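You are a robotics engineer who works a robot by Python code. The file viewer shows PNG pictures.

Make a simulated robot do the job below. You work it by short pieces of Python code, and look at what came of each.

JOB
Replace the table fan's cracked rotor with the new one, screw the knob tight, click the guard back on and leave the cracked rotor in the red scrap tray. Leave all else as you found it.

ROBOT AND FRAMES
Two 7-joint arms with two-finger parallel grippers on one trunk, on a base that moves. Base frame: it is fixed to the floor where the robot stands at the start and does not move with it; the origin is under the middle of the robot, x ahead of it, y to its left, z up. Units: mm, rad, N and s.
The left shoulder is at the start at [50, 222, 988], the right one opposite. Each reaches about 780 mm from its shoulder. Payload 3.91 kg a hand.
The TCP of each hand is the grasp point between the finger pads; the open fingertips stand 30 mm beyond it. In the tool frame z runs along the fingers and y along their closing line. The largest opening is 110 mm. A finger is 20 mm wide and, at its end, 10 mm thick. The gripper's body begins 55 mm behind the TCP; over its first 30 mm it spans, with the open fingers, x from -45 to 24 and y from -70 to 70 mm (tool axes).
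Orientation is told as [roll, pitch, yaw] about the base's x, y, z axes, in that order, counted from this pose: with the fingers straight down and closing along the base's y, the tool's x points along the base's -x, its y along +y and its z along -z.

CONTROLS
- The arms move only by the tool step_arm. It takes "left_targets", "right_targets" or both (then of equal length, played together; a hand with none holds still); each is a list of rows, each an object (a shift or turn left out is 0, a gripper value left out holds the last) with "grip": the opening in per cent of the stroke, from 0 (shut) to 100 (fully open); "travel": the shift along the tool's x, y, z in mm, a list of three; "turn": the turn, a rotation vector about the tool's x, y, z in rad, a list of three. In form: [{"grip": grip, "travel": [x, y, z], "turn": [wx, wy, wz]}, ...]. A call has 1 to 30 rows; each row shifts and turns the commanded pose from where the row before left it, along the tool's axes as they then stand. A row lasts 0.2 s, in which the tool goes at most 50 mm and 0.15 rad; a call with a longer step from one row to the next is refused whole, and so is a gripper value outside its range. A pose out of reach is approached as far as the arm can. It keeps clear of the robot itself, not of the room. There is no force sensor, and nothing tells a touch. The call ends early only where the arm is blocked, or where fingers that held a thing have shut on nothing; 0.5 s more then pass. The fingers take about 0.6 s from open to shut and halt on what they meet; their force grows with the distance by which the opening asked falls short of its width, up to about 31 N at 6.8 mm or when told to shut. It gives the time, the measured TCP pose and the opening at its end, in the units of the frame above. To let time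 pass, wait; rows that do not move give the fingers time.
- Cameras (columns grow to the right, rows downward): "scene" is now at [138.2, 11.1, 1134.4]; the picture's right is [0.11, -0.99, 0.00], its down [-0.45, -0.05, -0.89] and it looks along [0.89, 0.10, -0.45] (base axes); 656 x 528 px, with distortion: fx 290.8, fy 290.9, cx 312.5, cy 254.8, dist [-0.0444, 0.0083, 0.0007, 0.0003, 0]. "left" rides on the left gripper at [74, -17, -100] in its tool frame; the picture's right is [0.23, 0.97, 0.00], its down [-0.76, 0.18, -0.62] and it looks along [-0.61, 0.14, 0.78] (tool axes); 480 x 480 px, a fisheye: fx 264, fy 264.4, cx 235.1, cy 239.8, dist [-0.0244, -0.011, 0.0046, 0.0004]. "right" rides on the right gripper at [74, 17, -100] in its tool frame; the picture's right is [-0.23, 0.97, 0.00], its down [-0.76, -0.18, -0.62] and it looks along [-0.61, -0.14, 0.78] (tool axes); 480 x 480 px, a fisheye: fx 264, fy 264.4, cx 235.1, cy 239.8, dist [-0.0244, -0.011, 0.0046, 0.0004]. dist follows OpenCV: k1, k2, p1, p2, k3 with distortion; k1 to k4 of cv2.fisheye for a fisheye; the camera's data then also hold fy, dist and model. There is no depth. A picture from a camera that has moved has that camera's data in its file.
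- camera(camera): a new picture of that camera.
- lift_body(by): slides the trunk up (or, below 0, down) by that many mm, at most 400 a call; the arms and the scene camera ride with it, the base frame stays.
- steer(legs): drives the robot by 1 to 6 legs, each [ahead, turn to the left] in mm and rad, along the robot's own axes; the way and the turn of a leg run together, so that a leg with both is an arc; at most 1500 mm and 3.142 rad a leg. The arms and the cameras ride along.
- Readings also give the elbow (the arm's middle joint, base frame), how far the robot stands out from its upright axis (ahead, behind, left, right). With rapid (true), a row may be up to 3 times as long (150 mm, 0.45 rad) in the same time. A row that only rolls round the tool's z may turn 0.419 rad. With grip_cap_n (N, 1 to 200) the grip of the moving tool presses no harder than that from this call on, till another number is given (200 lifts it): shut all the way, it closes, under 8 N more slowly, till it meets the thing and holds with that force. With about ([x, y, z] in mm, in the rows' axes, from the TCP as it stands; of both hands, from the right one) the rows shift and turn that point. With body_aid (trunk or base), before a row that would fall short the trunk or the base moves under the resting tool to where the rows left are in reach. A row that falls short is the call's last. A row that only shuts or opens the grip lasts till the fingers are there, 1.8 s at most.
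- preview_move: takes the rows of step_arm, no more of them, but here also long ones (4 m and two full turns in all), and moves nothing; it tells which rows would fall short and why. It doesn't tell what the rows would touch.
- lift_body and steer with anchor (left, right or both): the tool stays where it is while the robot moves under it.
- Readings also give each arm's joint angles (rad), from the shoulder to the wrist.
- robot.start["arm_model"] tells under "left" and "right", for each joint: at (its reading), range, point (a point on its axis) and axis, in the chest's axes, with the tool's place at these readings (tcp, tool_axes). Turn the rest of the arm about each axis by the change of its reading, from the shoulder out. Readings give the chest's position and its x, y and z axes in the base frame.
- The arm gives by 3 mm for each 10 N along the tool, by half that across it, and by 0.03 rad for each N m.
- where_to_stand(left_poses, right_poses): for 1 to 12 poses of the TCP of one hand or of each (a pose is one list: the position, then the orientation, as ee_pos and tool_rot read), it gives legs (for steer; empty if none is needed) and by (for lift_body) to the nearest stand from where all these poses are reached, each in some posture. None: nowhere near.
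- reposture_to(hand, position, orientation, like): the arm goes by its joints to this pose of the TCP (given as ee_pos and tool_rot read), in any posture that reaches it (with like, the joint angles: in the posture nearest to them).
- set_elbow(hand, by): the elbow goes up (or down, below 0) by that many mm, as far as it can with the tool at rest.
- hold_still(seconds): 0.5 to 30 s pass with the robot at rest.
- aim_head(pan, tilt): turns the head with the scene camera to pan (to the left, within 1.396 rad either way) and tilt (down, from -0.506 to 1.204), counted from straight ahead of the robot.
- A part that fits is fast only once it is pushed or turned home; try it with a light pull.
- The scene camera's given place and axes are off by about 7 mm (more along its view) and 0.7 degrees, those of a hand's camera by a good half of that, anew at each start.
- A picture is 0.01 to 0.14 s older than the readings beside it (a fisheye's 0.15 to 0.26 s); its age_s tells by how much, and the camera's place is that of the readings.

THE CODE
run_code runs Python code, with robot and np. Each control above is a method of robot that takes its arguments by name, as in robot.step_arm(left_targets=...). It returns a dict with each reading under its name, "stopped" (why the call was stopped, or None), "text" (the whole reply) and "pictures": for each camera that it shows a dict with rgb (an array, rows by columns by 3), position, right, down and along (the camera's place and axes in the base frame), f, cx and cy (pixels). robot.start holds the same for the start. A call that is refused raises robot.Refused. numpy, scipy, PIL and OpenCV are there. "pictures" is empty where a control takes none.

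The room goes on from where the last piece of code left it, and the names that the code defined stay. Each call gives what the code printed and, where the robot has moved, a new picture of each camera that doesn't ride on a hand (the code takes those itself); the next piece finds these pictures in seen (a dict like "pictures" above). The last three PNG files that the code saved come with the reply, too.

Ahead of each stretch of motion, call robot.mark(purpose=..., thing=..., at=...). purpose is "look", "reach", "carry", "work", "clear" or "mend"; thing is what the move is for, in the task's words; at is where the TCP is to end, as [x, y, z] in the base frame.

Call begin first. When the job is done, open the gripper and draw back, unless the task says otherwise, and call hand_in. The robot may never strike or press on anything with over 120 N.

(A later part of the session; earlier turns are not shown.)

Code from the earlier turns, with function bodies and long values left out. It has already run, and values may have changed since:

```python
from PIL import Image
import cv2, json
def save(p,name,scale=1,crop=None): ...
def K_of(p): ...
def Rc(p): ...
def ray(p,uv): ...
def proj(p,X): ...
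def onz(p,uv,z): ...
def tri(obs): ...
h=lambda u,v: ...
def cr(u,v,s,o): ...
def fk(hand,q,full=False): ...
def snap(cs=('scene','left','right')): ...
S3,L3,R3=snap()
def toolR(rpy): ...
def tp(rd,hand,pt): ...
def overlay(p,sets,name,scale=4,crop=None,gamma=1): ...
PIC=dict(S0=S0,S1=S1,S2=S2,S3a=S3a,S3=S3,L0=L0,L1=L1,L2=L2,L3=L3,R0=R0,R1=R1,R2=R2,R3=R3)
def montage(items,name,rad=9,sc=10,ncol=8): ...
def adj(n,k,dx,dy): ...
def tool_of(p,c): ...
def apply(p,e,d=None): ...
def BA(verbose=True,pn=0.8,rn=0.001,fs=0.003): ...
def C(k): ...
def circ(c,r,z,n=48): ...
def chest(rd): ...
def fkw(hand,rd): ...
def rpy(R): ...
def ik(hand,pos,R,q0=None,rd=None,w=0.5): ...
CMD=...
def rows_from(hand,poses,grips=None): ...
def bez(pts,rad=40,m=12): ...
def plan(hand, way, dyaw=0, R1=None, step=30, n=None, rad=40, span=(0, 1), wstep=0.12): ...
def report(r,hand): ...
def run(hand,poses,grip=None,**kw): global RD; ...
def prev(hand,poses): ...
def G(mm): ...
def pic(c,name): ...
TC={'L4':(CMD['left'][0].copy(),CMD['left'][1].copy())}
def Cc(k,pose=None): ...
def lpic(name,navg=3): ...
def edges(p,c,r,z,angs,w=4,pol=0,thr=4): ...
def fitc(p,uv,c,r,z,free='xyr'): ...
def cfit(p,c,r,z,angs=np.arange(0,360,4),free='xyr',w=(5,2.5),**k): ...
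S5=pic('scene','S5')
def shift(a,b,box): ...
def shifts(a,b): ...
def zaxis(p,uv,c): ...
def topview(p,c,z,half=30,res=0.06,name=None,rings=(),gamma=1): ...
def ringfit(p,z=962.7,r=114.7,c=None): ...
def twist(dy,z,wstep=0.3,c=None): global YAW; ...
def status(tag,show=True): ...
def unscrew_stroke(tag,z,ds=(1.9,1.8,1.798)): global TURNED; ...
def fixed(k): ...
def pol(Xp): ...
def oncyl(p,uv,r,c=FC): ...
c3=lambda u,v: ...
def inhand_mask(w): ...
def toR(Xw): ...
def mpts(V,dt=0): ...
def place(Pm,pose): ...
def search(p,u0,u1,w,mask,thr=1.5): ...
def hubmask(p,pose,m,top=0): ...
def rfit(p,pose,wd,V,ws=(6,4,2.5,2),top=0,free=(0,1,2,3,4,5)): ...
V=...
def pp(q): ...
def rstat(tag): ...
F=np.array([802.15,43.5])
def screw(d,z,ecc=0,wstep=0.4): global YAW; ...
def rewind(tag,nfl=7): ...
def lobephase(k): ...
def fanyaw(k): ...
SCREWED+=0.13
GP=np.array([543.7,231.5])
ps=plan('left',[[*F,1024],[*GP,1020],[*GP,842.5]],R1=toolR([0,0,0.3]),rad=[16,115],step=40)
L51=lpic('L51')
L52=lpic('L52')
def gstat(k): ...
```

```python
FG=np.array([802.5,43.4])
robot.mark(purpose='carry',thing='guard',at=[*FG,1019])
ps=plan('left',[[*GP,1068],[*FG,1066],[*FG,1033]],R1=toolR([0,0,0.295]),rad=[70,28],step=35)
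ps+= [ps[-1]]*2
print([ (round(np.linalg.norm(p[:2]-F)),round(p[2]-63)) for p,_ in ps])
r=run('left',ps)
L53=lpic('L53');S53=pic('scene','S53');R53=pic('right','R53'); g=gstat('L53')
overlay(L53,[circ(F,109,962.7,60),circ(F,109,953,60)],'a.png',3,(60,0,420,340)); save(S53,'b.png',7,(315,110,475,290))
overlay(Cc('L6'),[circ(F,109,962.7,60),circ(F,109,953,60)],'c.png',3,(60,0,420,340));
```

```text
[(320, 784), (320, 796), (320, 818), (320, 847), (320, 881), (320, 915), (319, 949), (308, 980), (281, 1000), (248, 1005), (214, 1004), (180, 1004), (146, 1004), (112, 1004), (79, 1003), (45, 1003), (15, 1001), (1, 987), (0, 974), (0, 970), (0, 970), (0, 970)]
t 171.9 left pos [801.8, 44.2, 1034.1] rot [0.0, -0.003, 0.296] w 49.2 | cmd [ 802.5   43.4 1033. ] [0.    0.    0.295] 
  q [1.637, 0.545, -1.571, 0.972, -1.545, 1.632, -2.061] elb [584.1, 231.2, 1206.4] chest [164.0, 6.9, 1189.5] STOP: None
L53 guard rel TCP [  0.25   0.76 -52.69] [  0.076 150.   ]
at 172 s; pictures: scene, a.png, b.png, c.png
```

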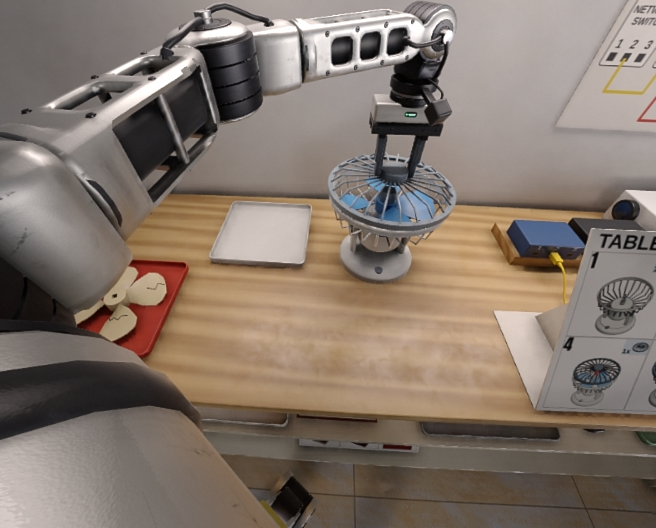

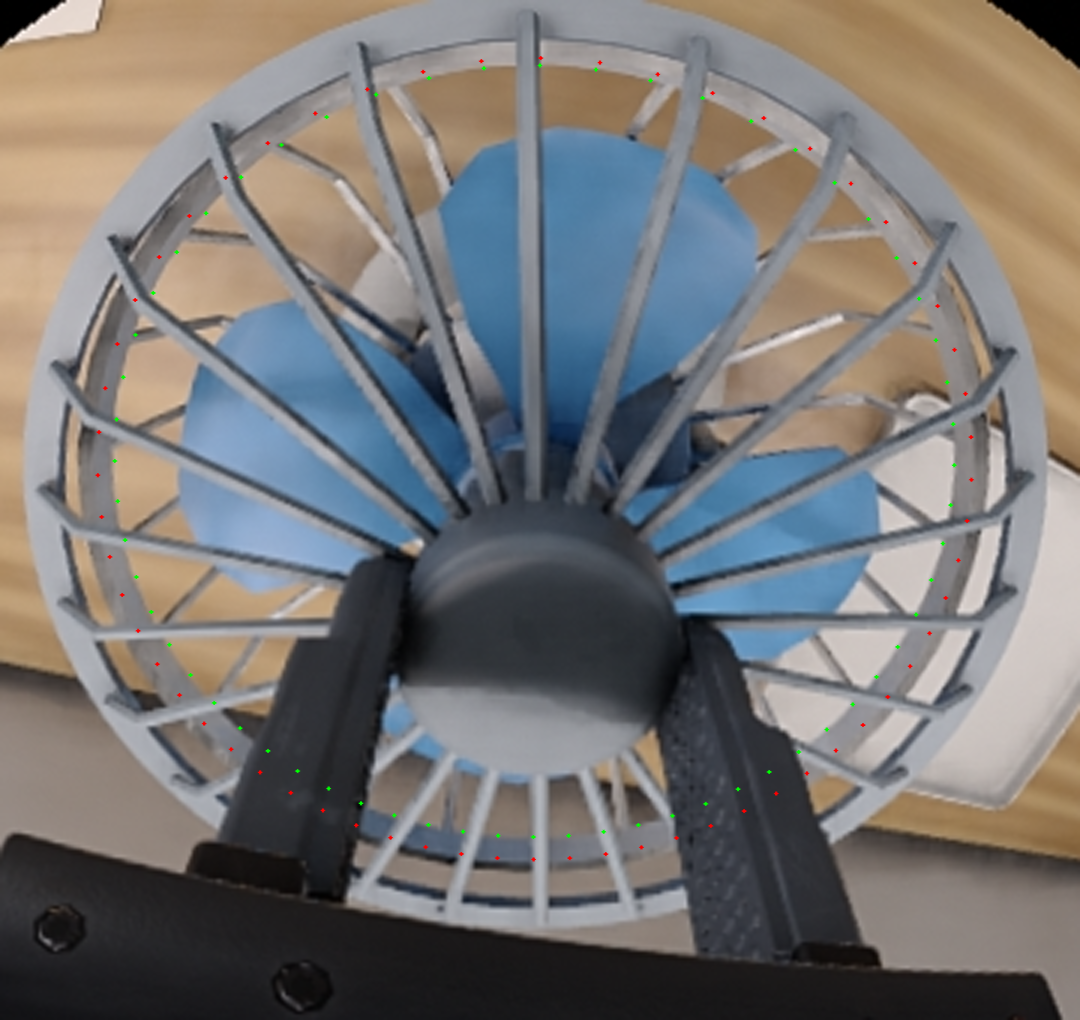

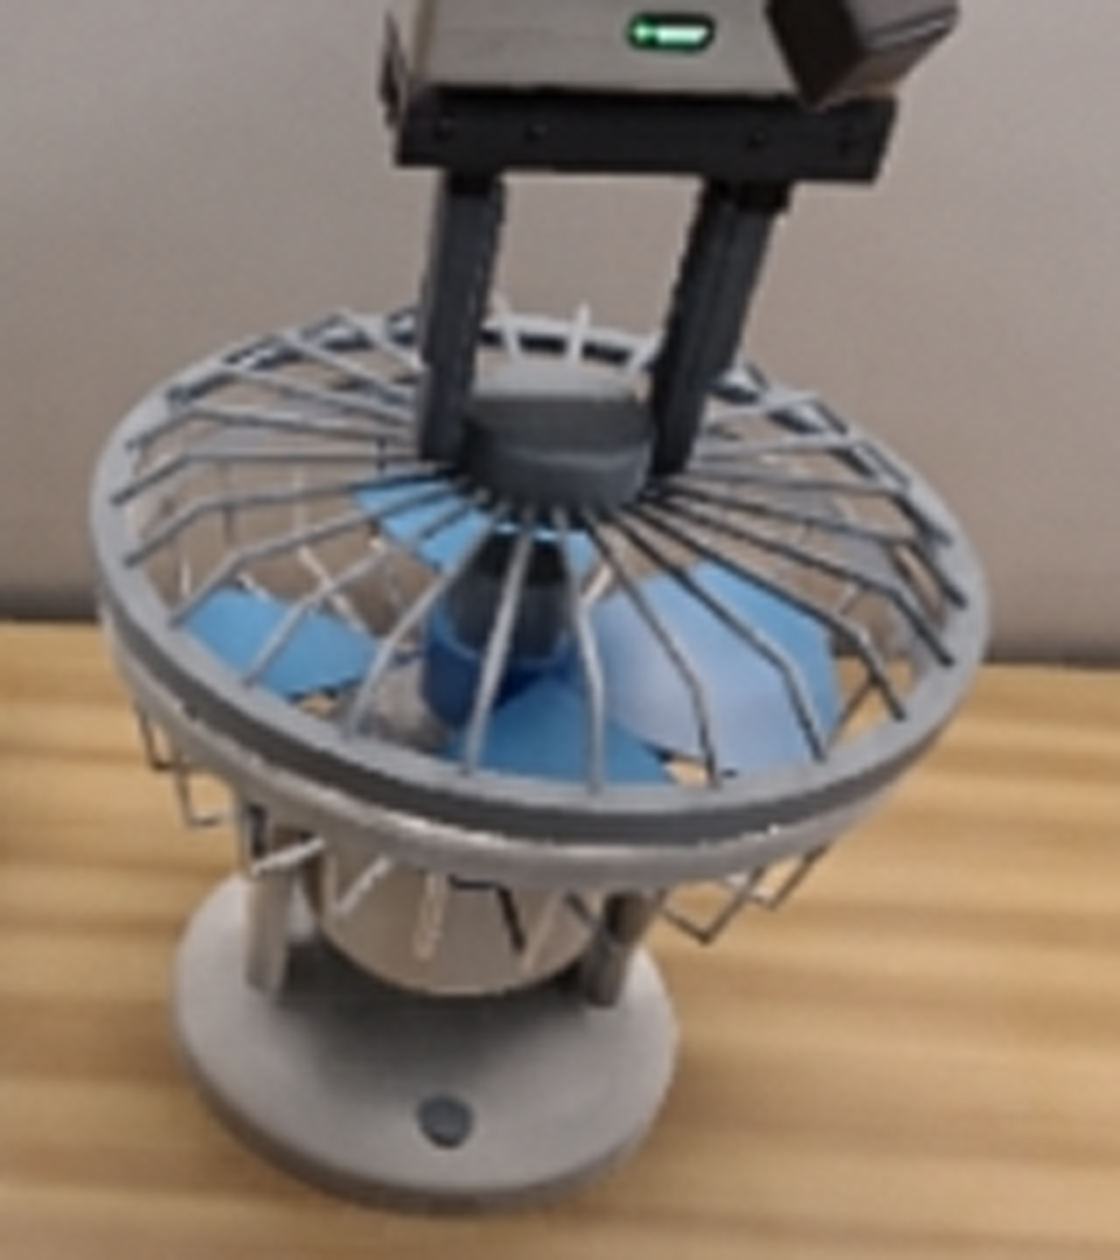

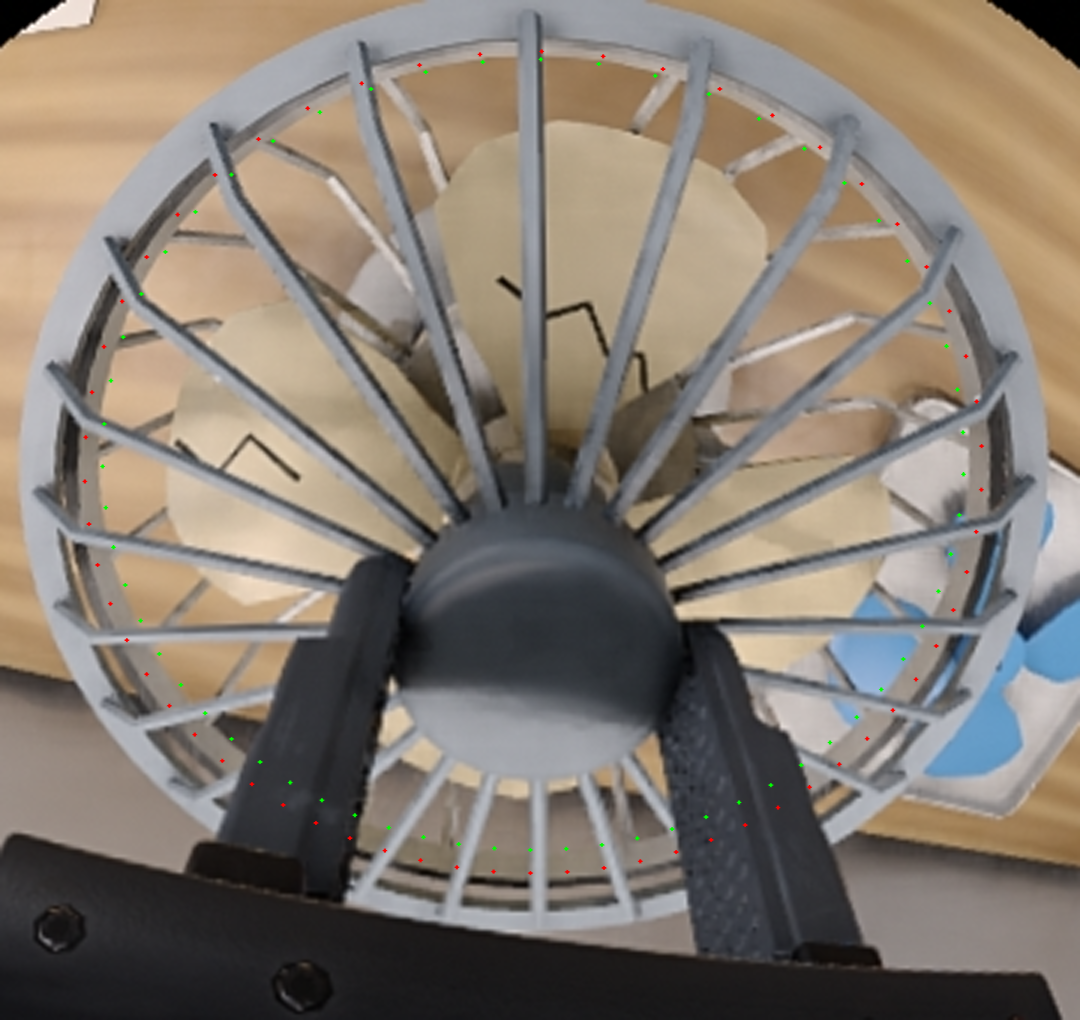

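```python
def inner(k,z=954,r=109.7,free='xyz',w=(3.5,2.5,2)):
    p=Cc(k); m=inhand_mask(50); angs=[]
    for a in np.arange(0,360,1.):
        u=proj(p,[F[0]+r*np.cos(np.radians(a)),F[1]+r*np.sin(np.radians(a)),z]).round().astype(int)
        if 0<=u[1]<480 and m[u[1],u[0]]==0: angs.append(a)
    return cfit(p,F,r,z,angs,free=free,w=w,thr=2)
for k in ('L12','L9','L42'): print(k,inner(k),ringfit(Cc(k)))
def grel(k,z=954):
    g=gstat(k); i=inner(k,z); print('   ring',i,'guard-ring',(g[[0,1,3]]-i[[0,1,3]]).round(2)); return g[[0,1,3]]-i[[0,1,3]]
for k in ('L5a','L5','L6','L53'): grel(k)
```

```text
L12 [802.389  43.481 109.7   952.851   0.1   243.   ] [802.536  43.576 114.7   963.409   0.109 128.   ]
L9 [802.447  43.248 109.7   951.035   0.147 280.   ] [802.603  43.297 114.7   961.48    0.137 171.   ]
L42 [802.848  43.208 109.7   951.947   0.087 254.   ] [802.919  43.273 114.7   962.41    0.112 141.   ]
L5a guard rel TCP [  0.52   0.74 -51.93] [  0.076 146.   ]
   ring [802.368  44.197 109.7   952.743   0.153 276.   ] guard-ring [ 0.75  0.54 13.33]
L5 guard rel TCP [  0.54   0.36 -51.57] [  0.084 147.   ]
   ring [802.356  43.801 109.7   953.041   0.147 283.   ] guard-ring [ 0.79  0.56 13.39]
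L6 guard rel TCP [  0.72   0.37 -51.56] [  0.082 150.   ]
   ring [802.106  43.676 109.7   954.002   0.148 280.   ] guard-ring [ 1.22  0.7  21.43]
L53 guard rel TCP [  0.25   0.76 -52.69] [  0.076 150.   ]
   ring [802.719  43.395 109.7   952.408   0.14  290.   ] guard-ring [ 0.03  0.77 27.9 ]
at 172 s; pictures: none, as the robot has not moved
```

```python
FG=np.array([803.0,43.25]); R0_=CMD['left'][1].copy()
robot.mark(purpose='work',thing='guard',at=[*FG,1018.5])
r=run('left',[(np.array([*FG,z]),R0_) for z in (1031,1028,1025,1022,1019,1016.5,1014,1012.5,1012.5)])
L54=lpic('L54');S54=pic('scene','S54'); d=grel('L54',946.5); shifts(S5,S54)
save(L54,'a.png',3,(60,0,420,340))
Image.fromarray(np.hstack([cv2.resize(PIC[k]['rgb'][135:290,322:458],None,fx=5,fy=5,interpolation=cv2.INTER_CUBIC) for k in ('S5','S54')])).save('b.png')
```

```text
t 173.8 left pos [802.2, 45.1, 1019.7] rot [-0.003, 0.0, 0.295] w 49.2 | cmd [ 803.    43.2 1012.5] [0.    0.    0.295] 
  q [1.609, 0.55, -1.573, 0.976, -1.553, 1.599, -2.063] elb [584.6, 236.6, 1199.0] chest [163.6, 5.9, 1188.9] STOP: None
L54 guard rel TCP [  0.15   0.74 -52.7 ] [  0.076 152.   ]
   ring [802.388  43.489 109.7   946.606   0.169 284.   ] guard-ring [ 0.76  0.5  13.19]
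{'button': array([-0.24, -0.04]), 'base': array([-0.09, -0.03]), 'rim': array([-0.29,  0.15]), 'card': array([-0.11, -0.3 ]), 'tray': array([ 0.27, -0.32])}
at 174 s; pictures: scene, a.png, b.png
```

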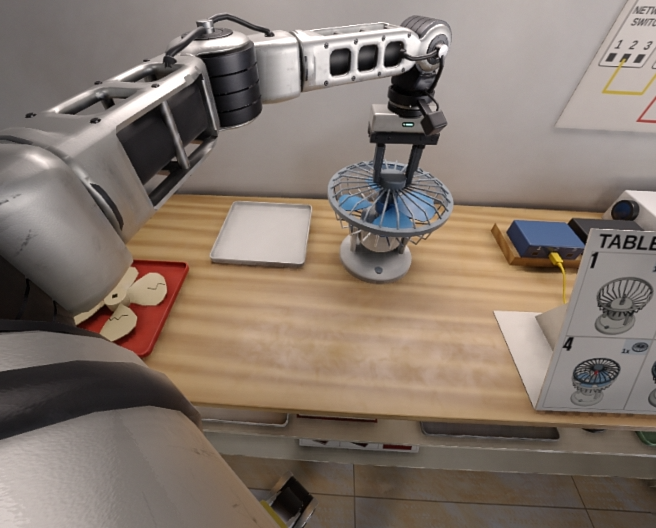

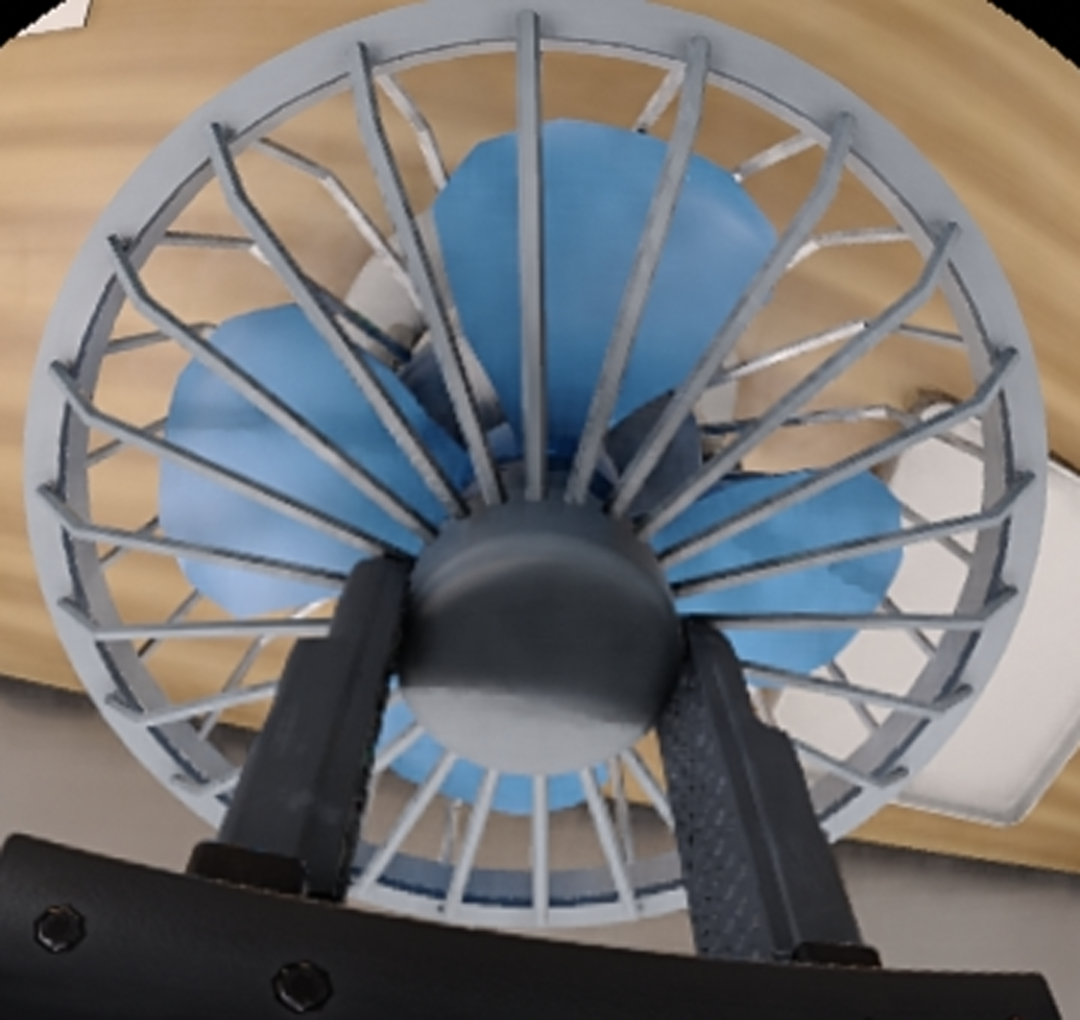

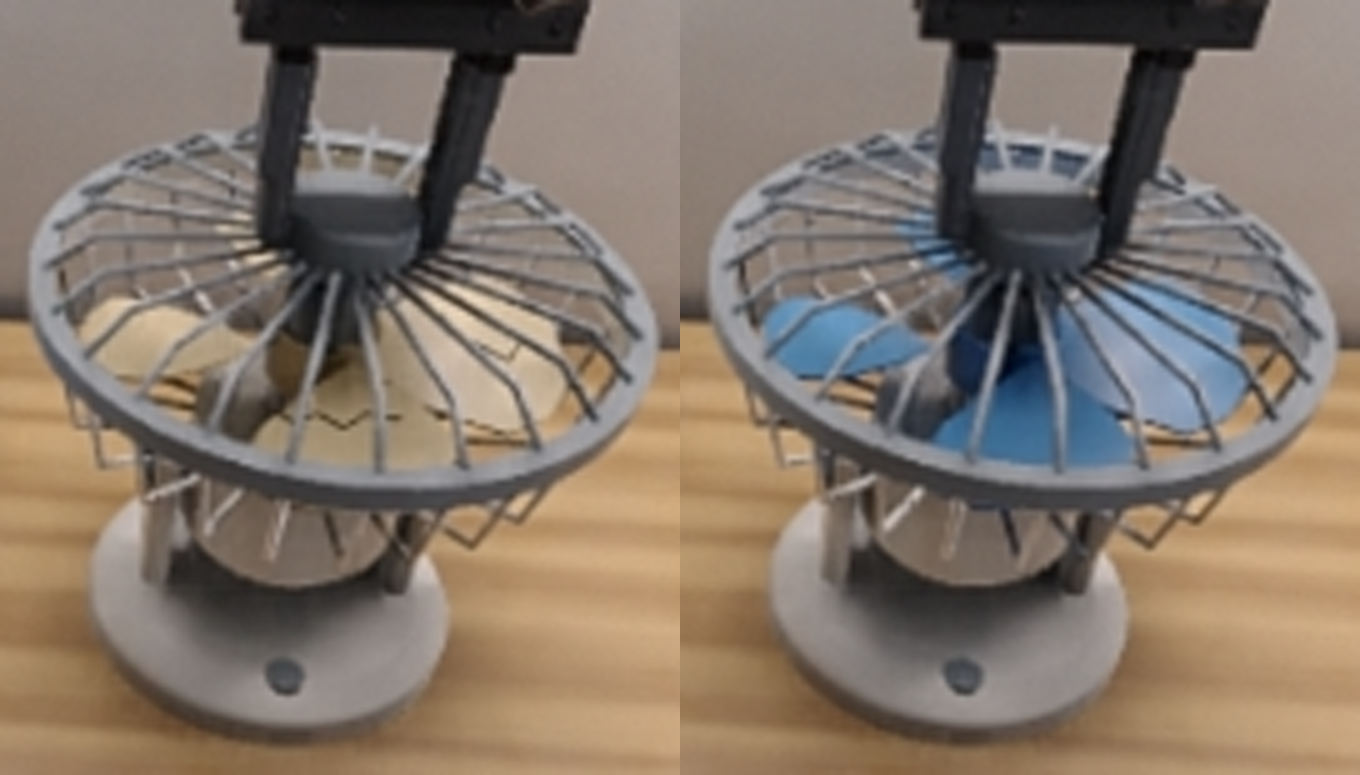

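```python
r=run('left',[(np.array([*FG,z]),R0_) for z in (1015,1017.5,1019,1020,1020,1020)])
L55=lpic('L55');S55=pic('scene','S55'); d=grel('L55',953.5); shifts(S5,S55)
save(L55,'a.png',3,(60,0,420,340))
```

```text
t 175.1 left pos [802.3, 45.1, 1019.7] rot [-0.003, 0.001, 0.295] w 49.2 | cmd [ 803.    43.2 1020. ] [0.    0.    0.295] 
  q [1.611, 0.553, -1.573, 0.983, -1.552, 1.6, -2.059] elb [586.6, 233.8, 1199.9] chest [164.1, 5.8, 1188.3] STOP: None
L55 guard rel TCP [  0.23   0.73 -52.69] [  0.07 152.  ]
   ring [802.488  43.488 109.7   954.131   0.161 285.   ] guard-ring [ 0.75  0.5  13.17]
{'button': array([-0.25, -0.14]), 'base': array([-0.1, -0.1]), 'rim': array([-0.29,  0.01]), 'card': array([ 0.43, -0.16]), 'tray': array([ 0.24, -0.37])}
at 175 s; pictures: scene, a.png
```

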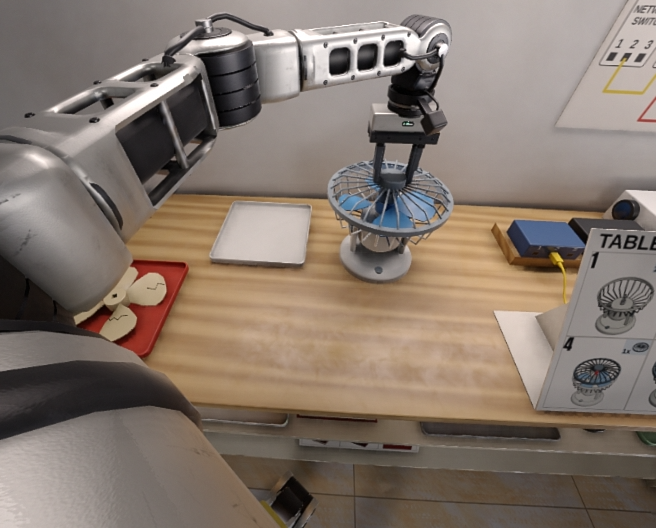

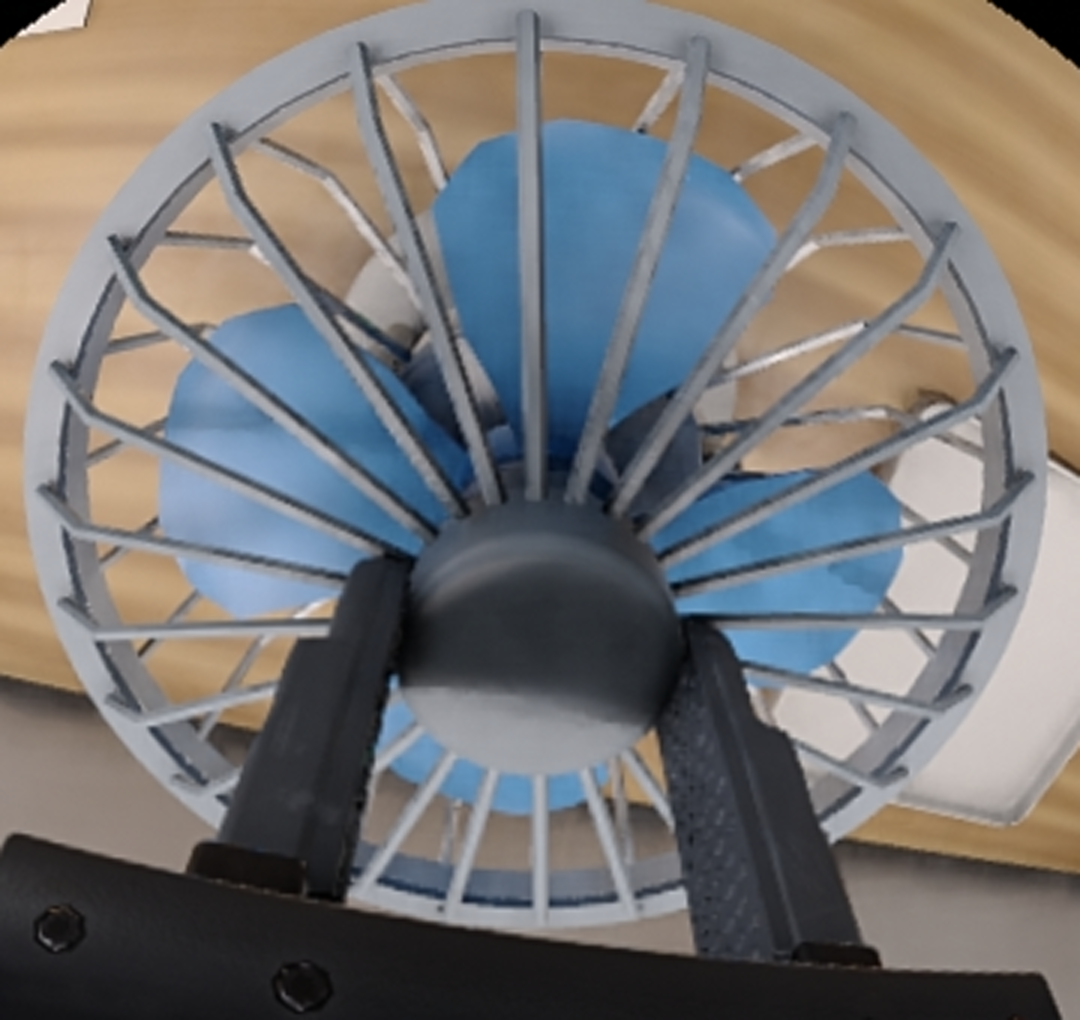

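```python
robot.mark(purpose='clear',thing='guard',at=[630,110,1150])
r=run('left',[(np.array([*FG,1018.4]),R0_)]*2,[None,G(68)])
ps=plan('left',[[*FG,1085],[630,110,1150]],rad=45,step=36)
r=run('left',ps,[None]*3+[100]*(len(ps)-3))
S56=pic('scene','S56');R56=pic('right','R56');L56=lpic('L56'); shifts(S3,S56)
for k in ('S3','S56'): print(k,cfit(C(k),F,121.15,967,np.arange(0,360,2),w=(2,1.5)))
save(S56,'a.png',2);save(L56,'c.png',2)
Image.fromarray(np.hstack([cv2.resize(PIC[k]['rgb'][150:290,322:458],None,fx=5,fy=5,interpolation=cv2.INTER_CUBIC) for k in ('S3','S56')])).save('b.png')
```

```text
t 176.1 left pos [802.7, 44.9, 1019.7] rot [-0.003, 0.001, 0.295] w 68.3 | cmd [ 803.    43.2 1018.4] [0.    0.    0.295] 
  q [1.609, 0.55, -1.573, 0.977, -1.552, 1.6, -2.063] elb [585.8, 234.5, 1200.6] chest [163.9, 5.7, 1188.4] STOP: None
t 178.2 left pos [630.0, 111.8, 1151.0] rot [-0.002, -0.003, 0.293] w 110.0 | cmd [ 630.  110. 1150.] [0.    0.    0.295] 
  q [1.909, 1.012, -1.477, 1.862, -1.283, 1.876, -1.588] elb [526.8, 363.0, 1247.6] chest [163.9, 5.8, 1188.3] STOP: None
{'button': array([-0.18,  0.05]), 'base': array([-0.12,  0.09]), 'rim': array([-0.34,  0.22]), 'card': array([0.05, 0.03]), 'tray': array([ 0.02, -0.22])}
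S3 [803.884  42.93  121.152 967.      0.354 172.   ]
S56 [803.562  43.315 121.132 967.      0.278 170.   ]
at 178 s; pictures: scene, a.png, c.png, b.png
```

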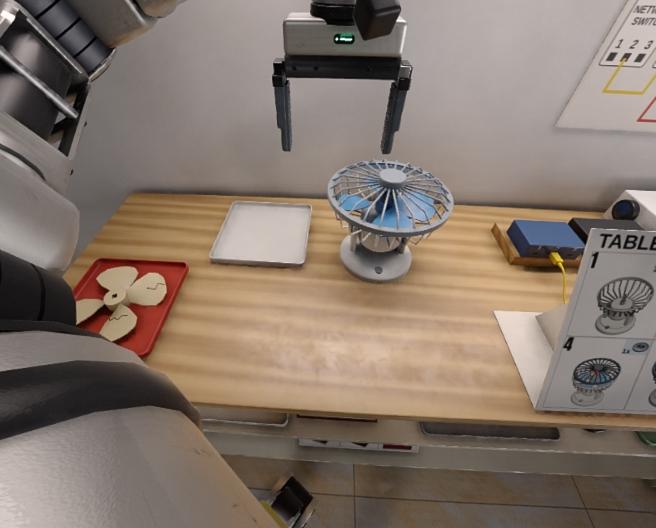

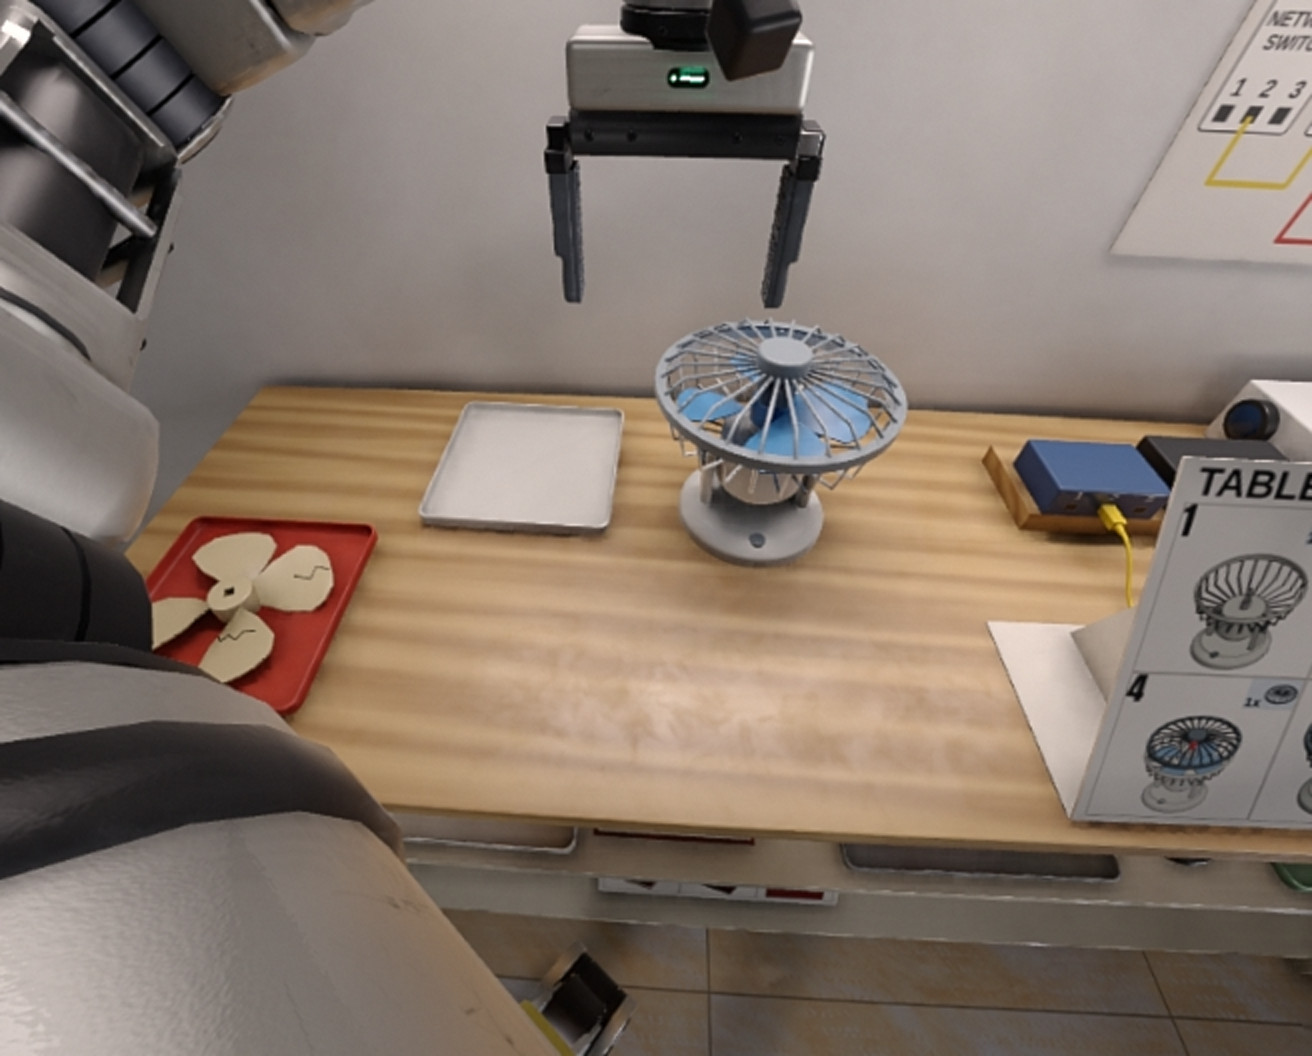

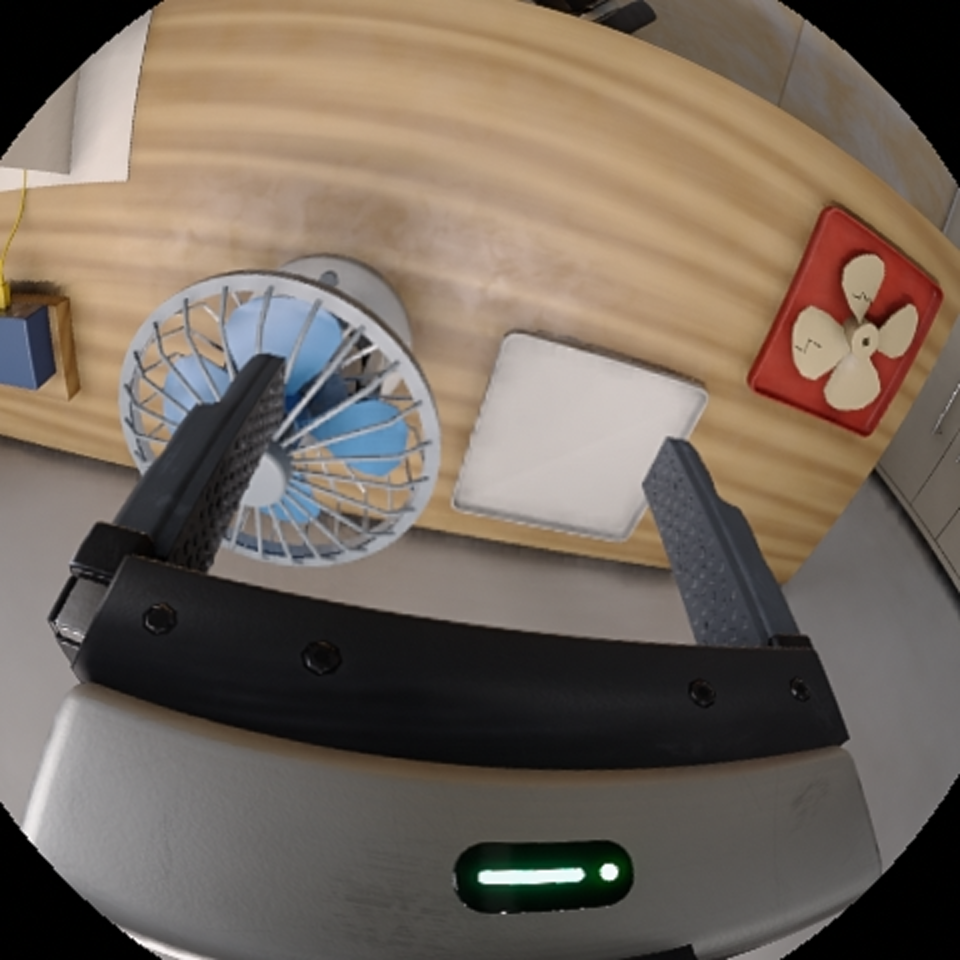

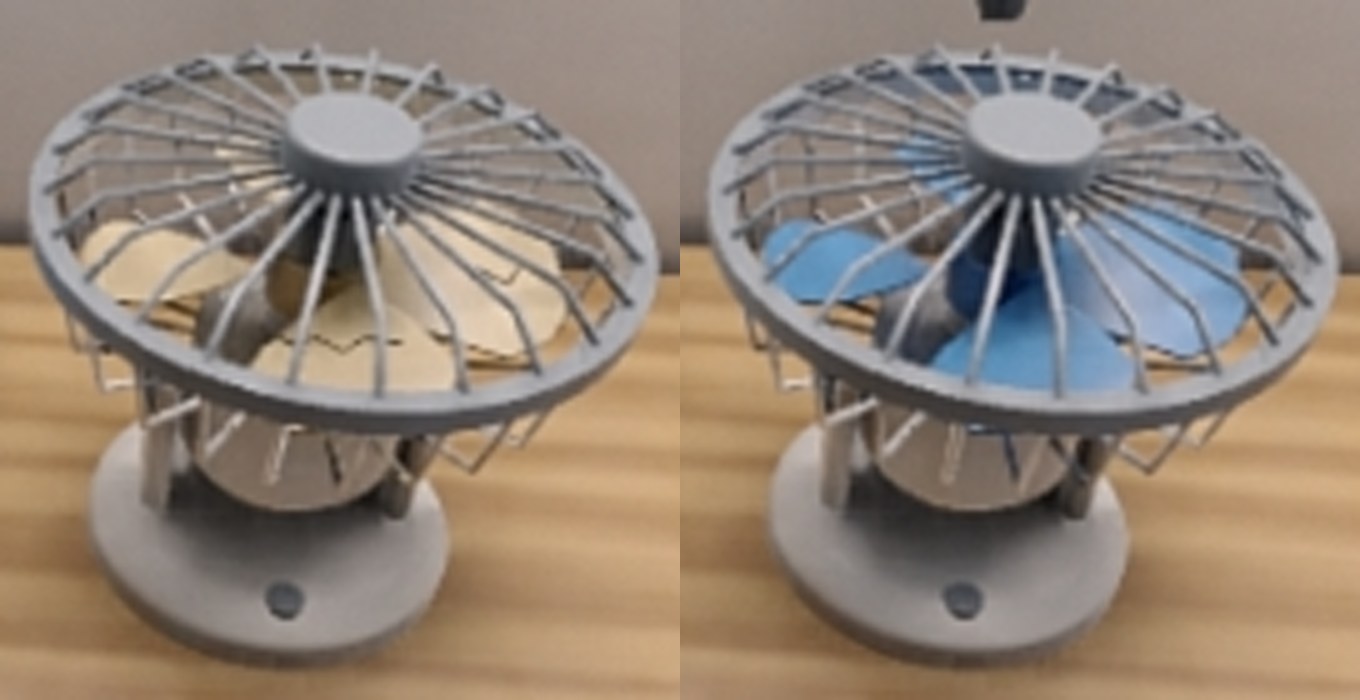

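Request:
hand_in()

```text
Handed in.
```

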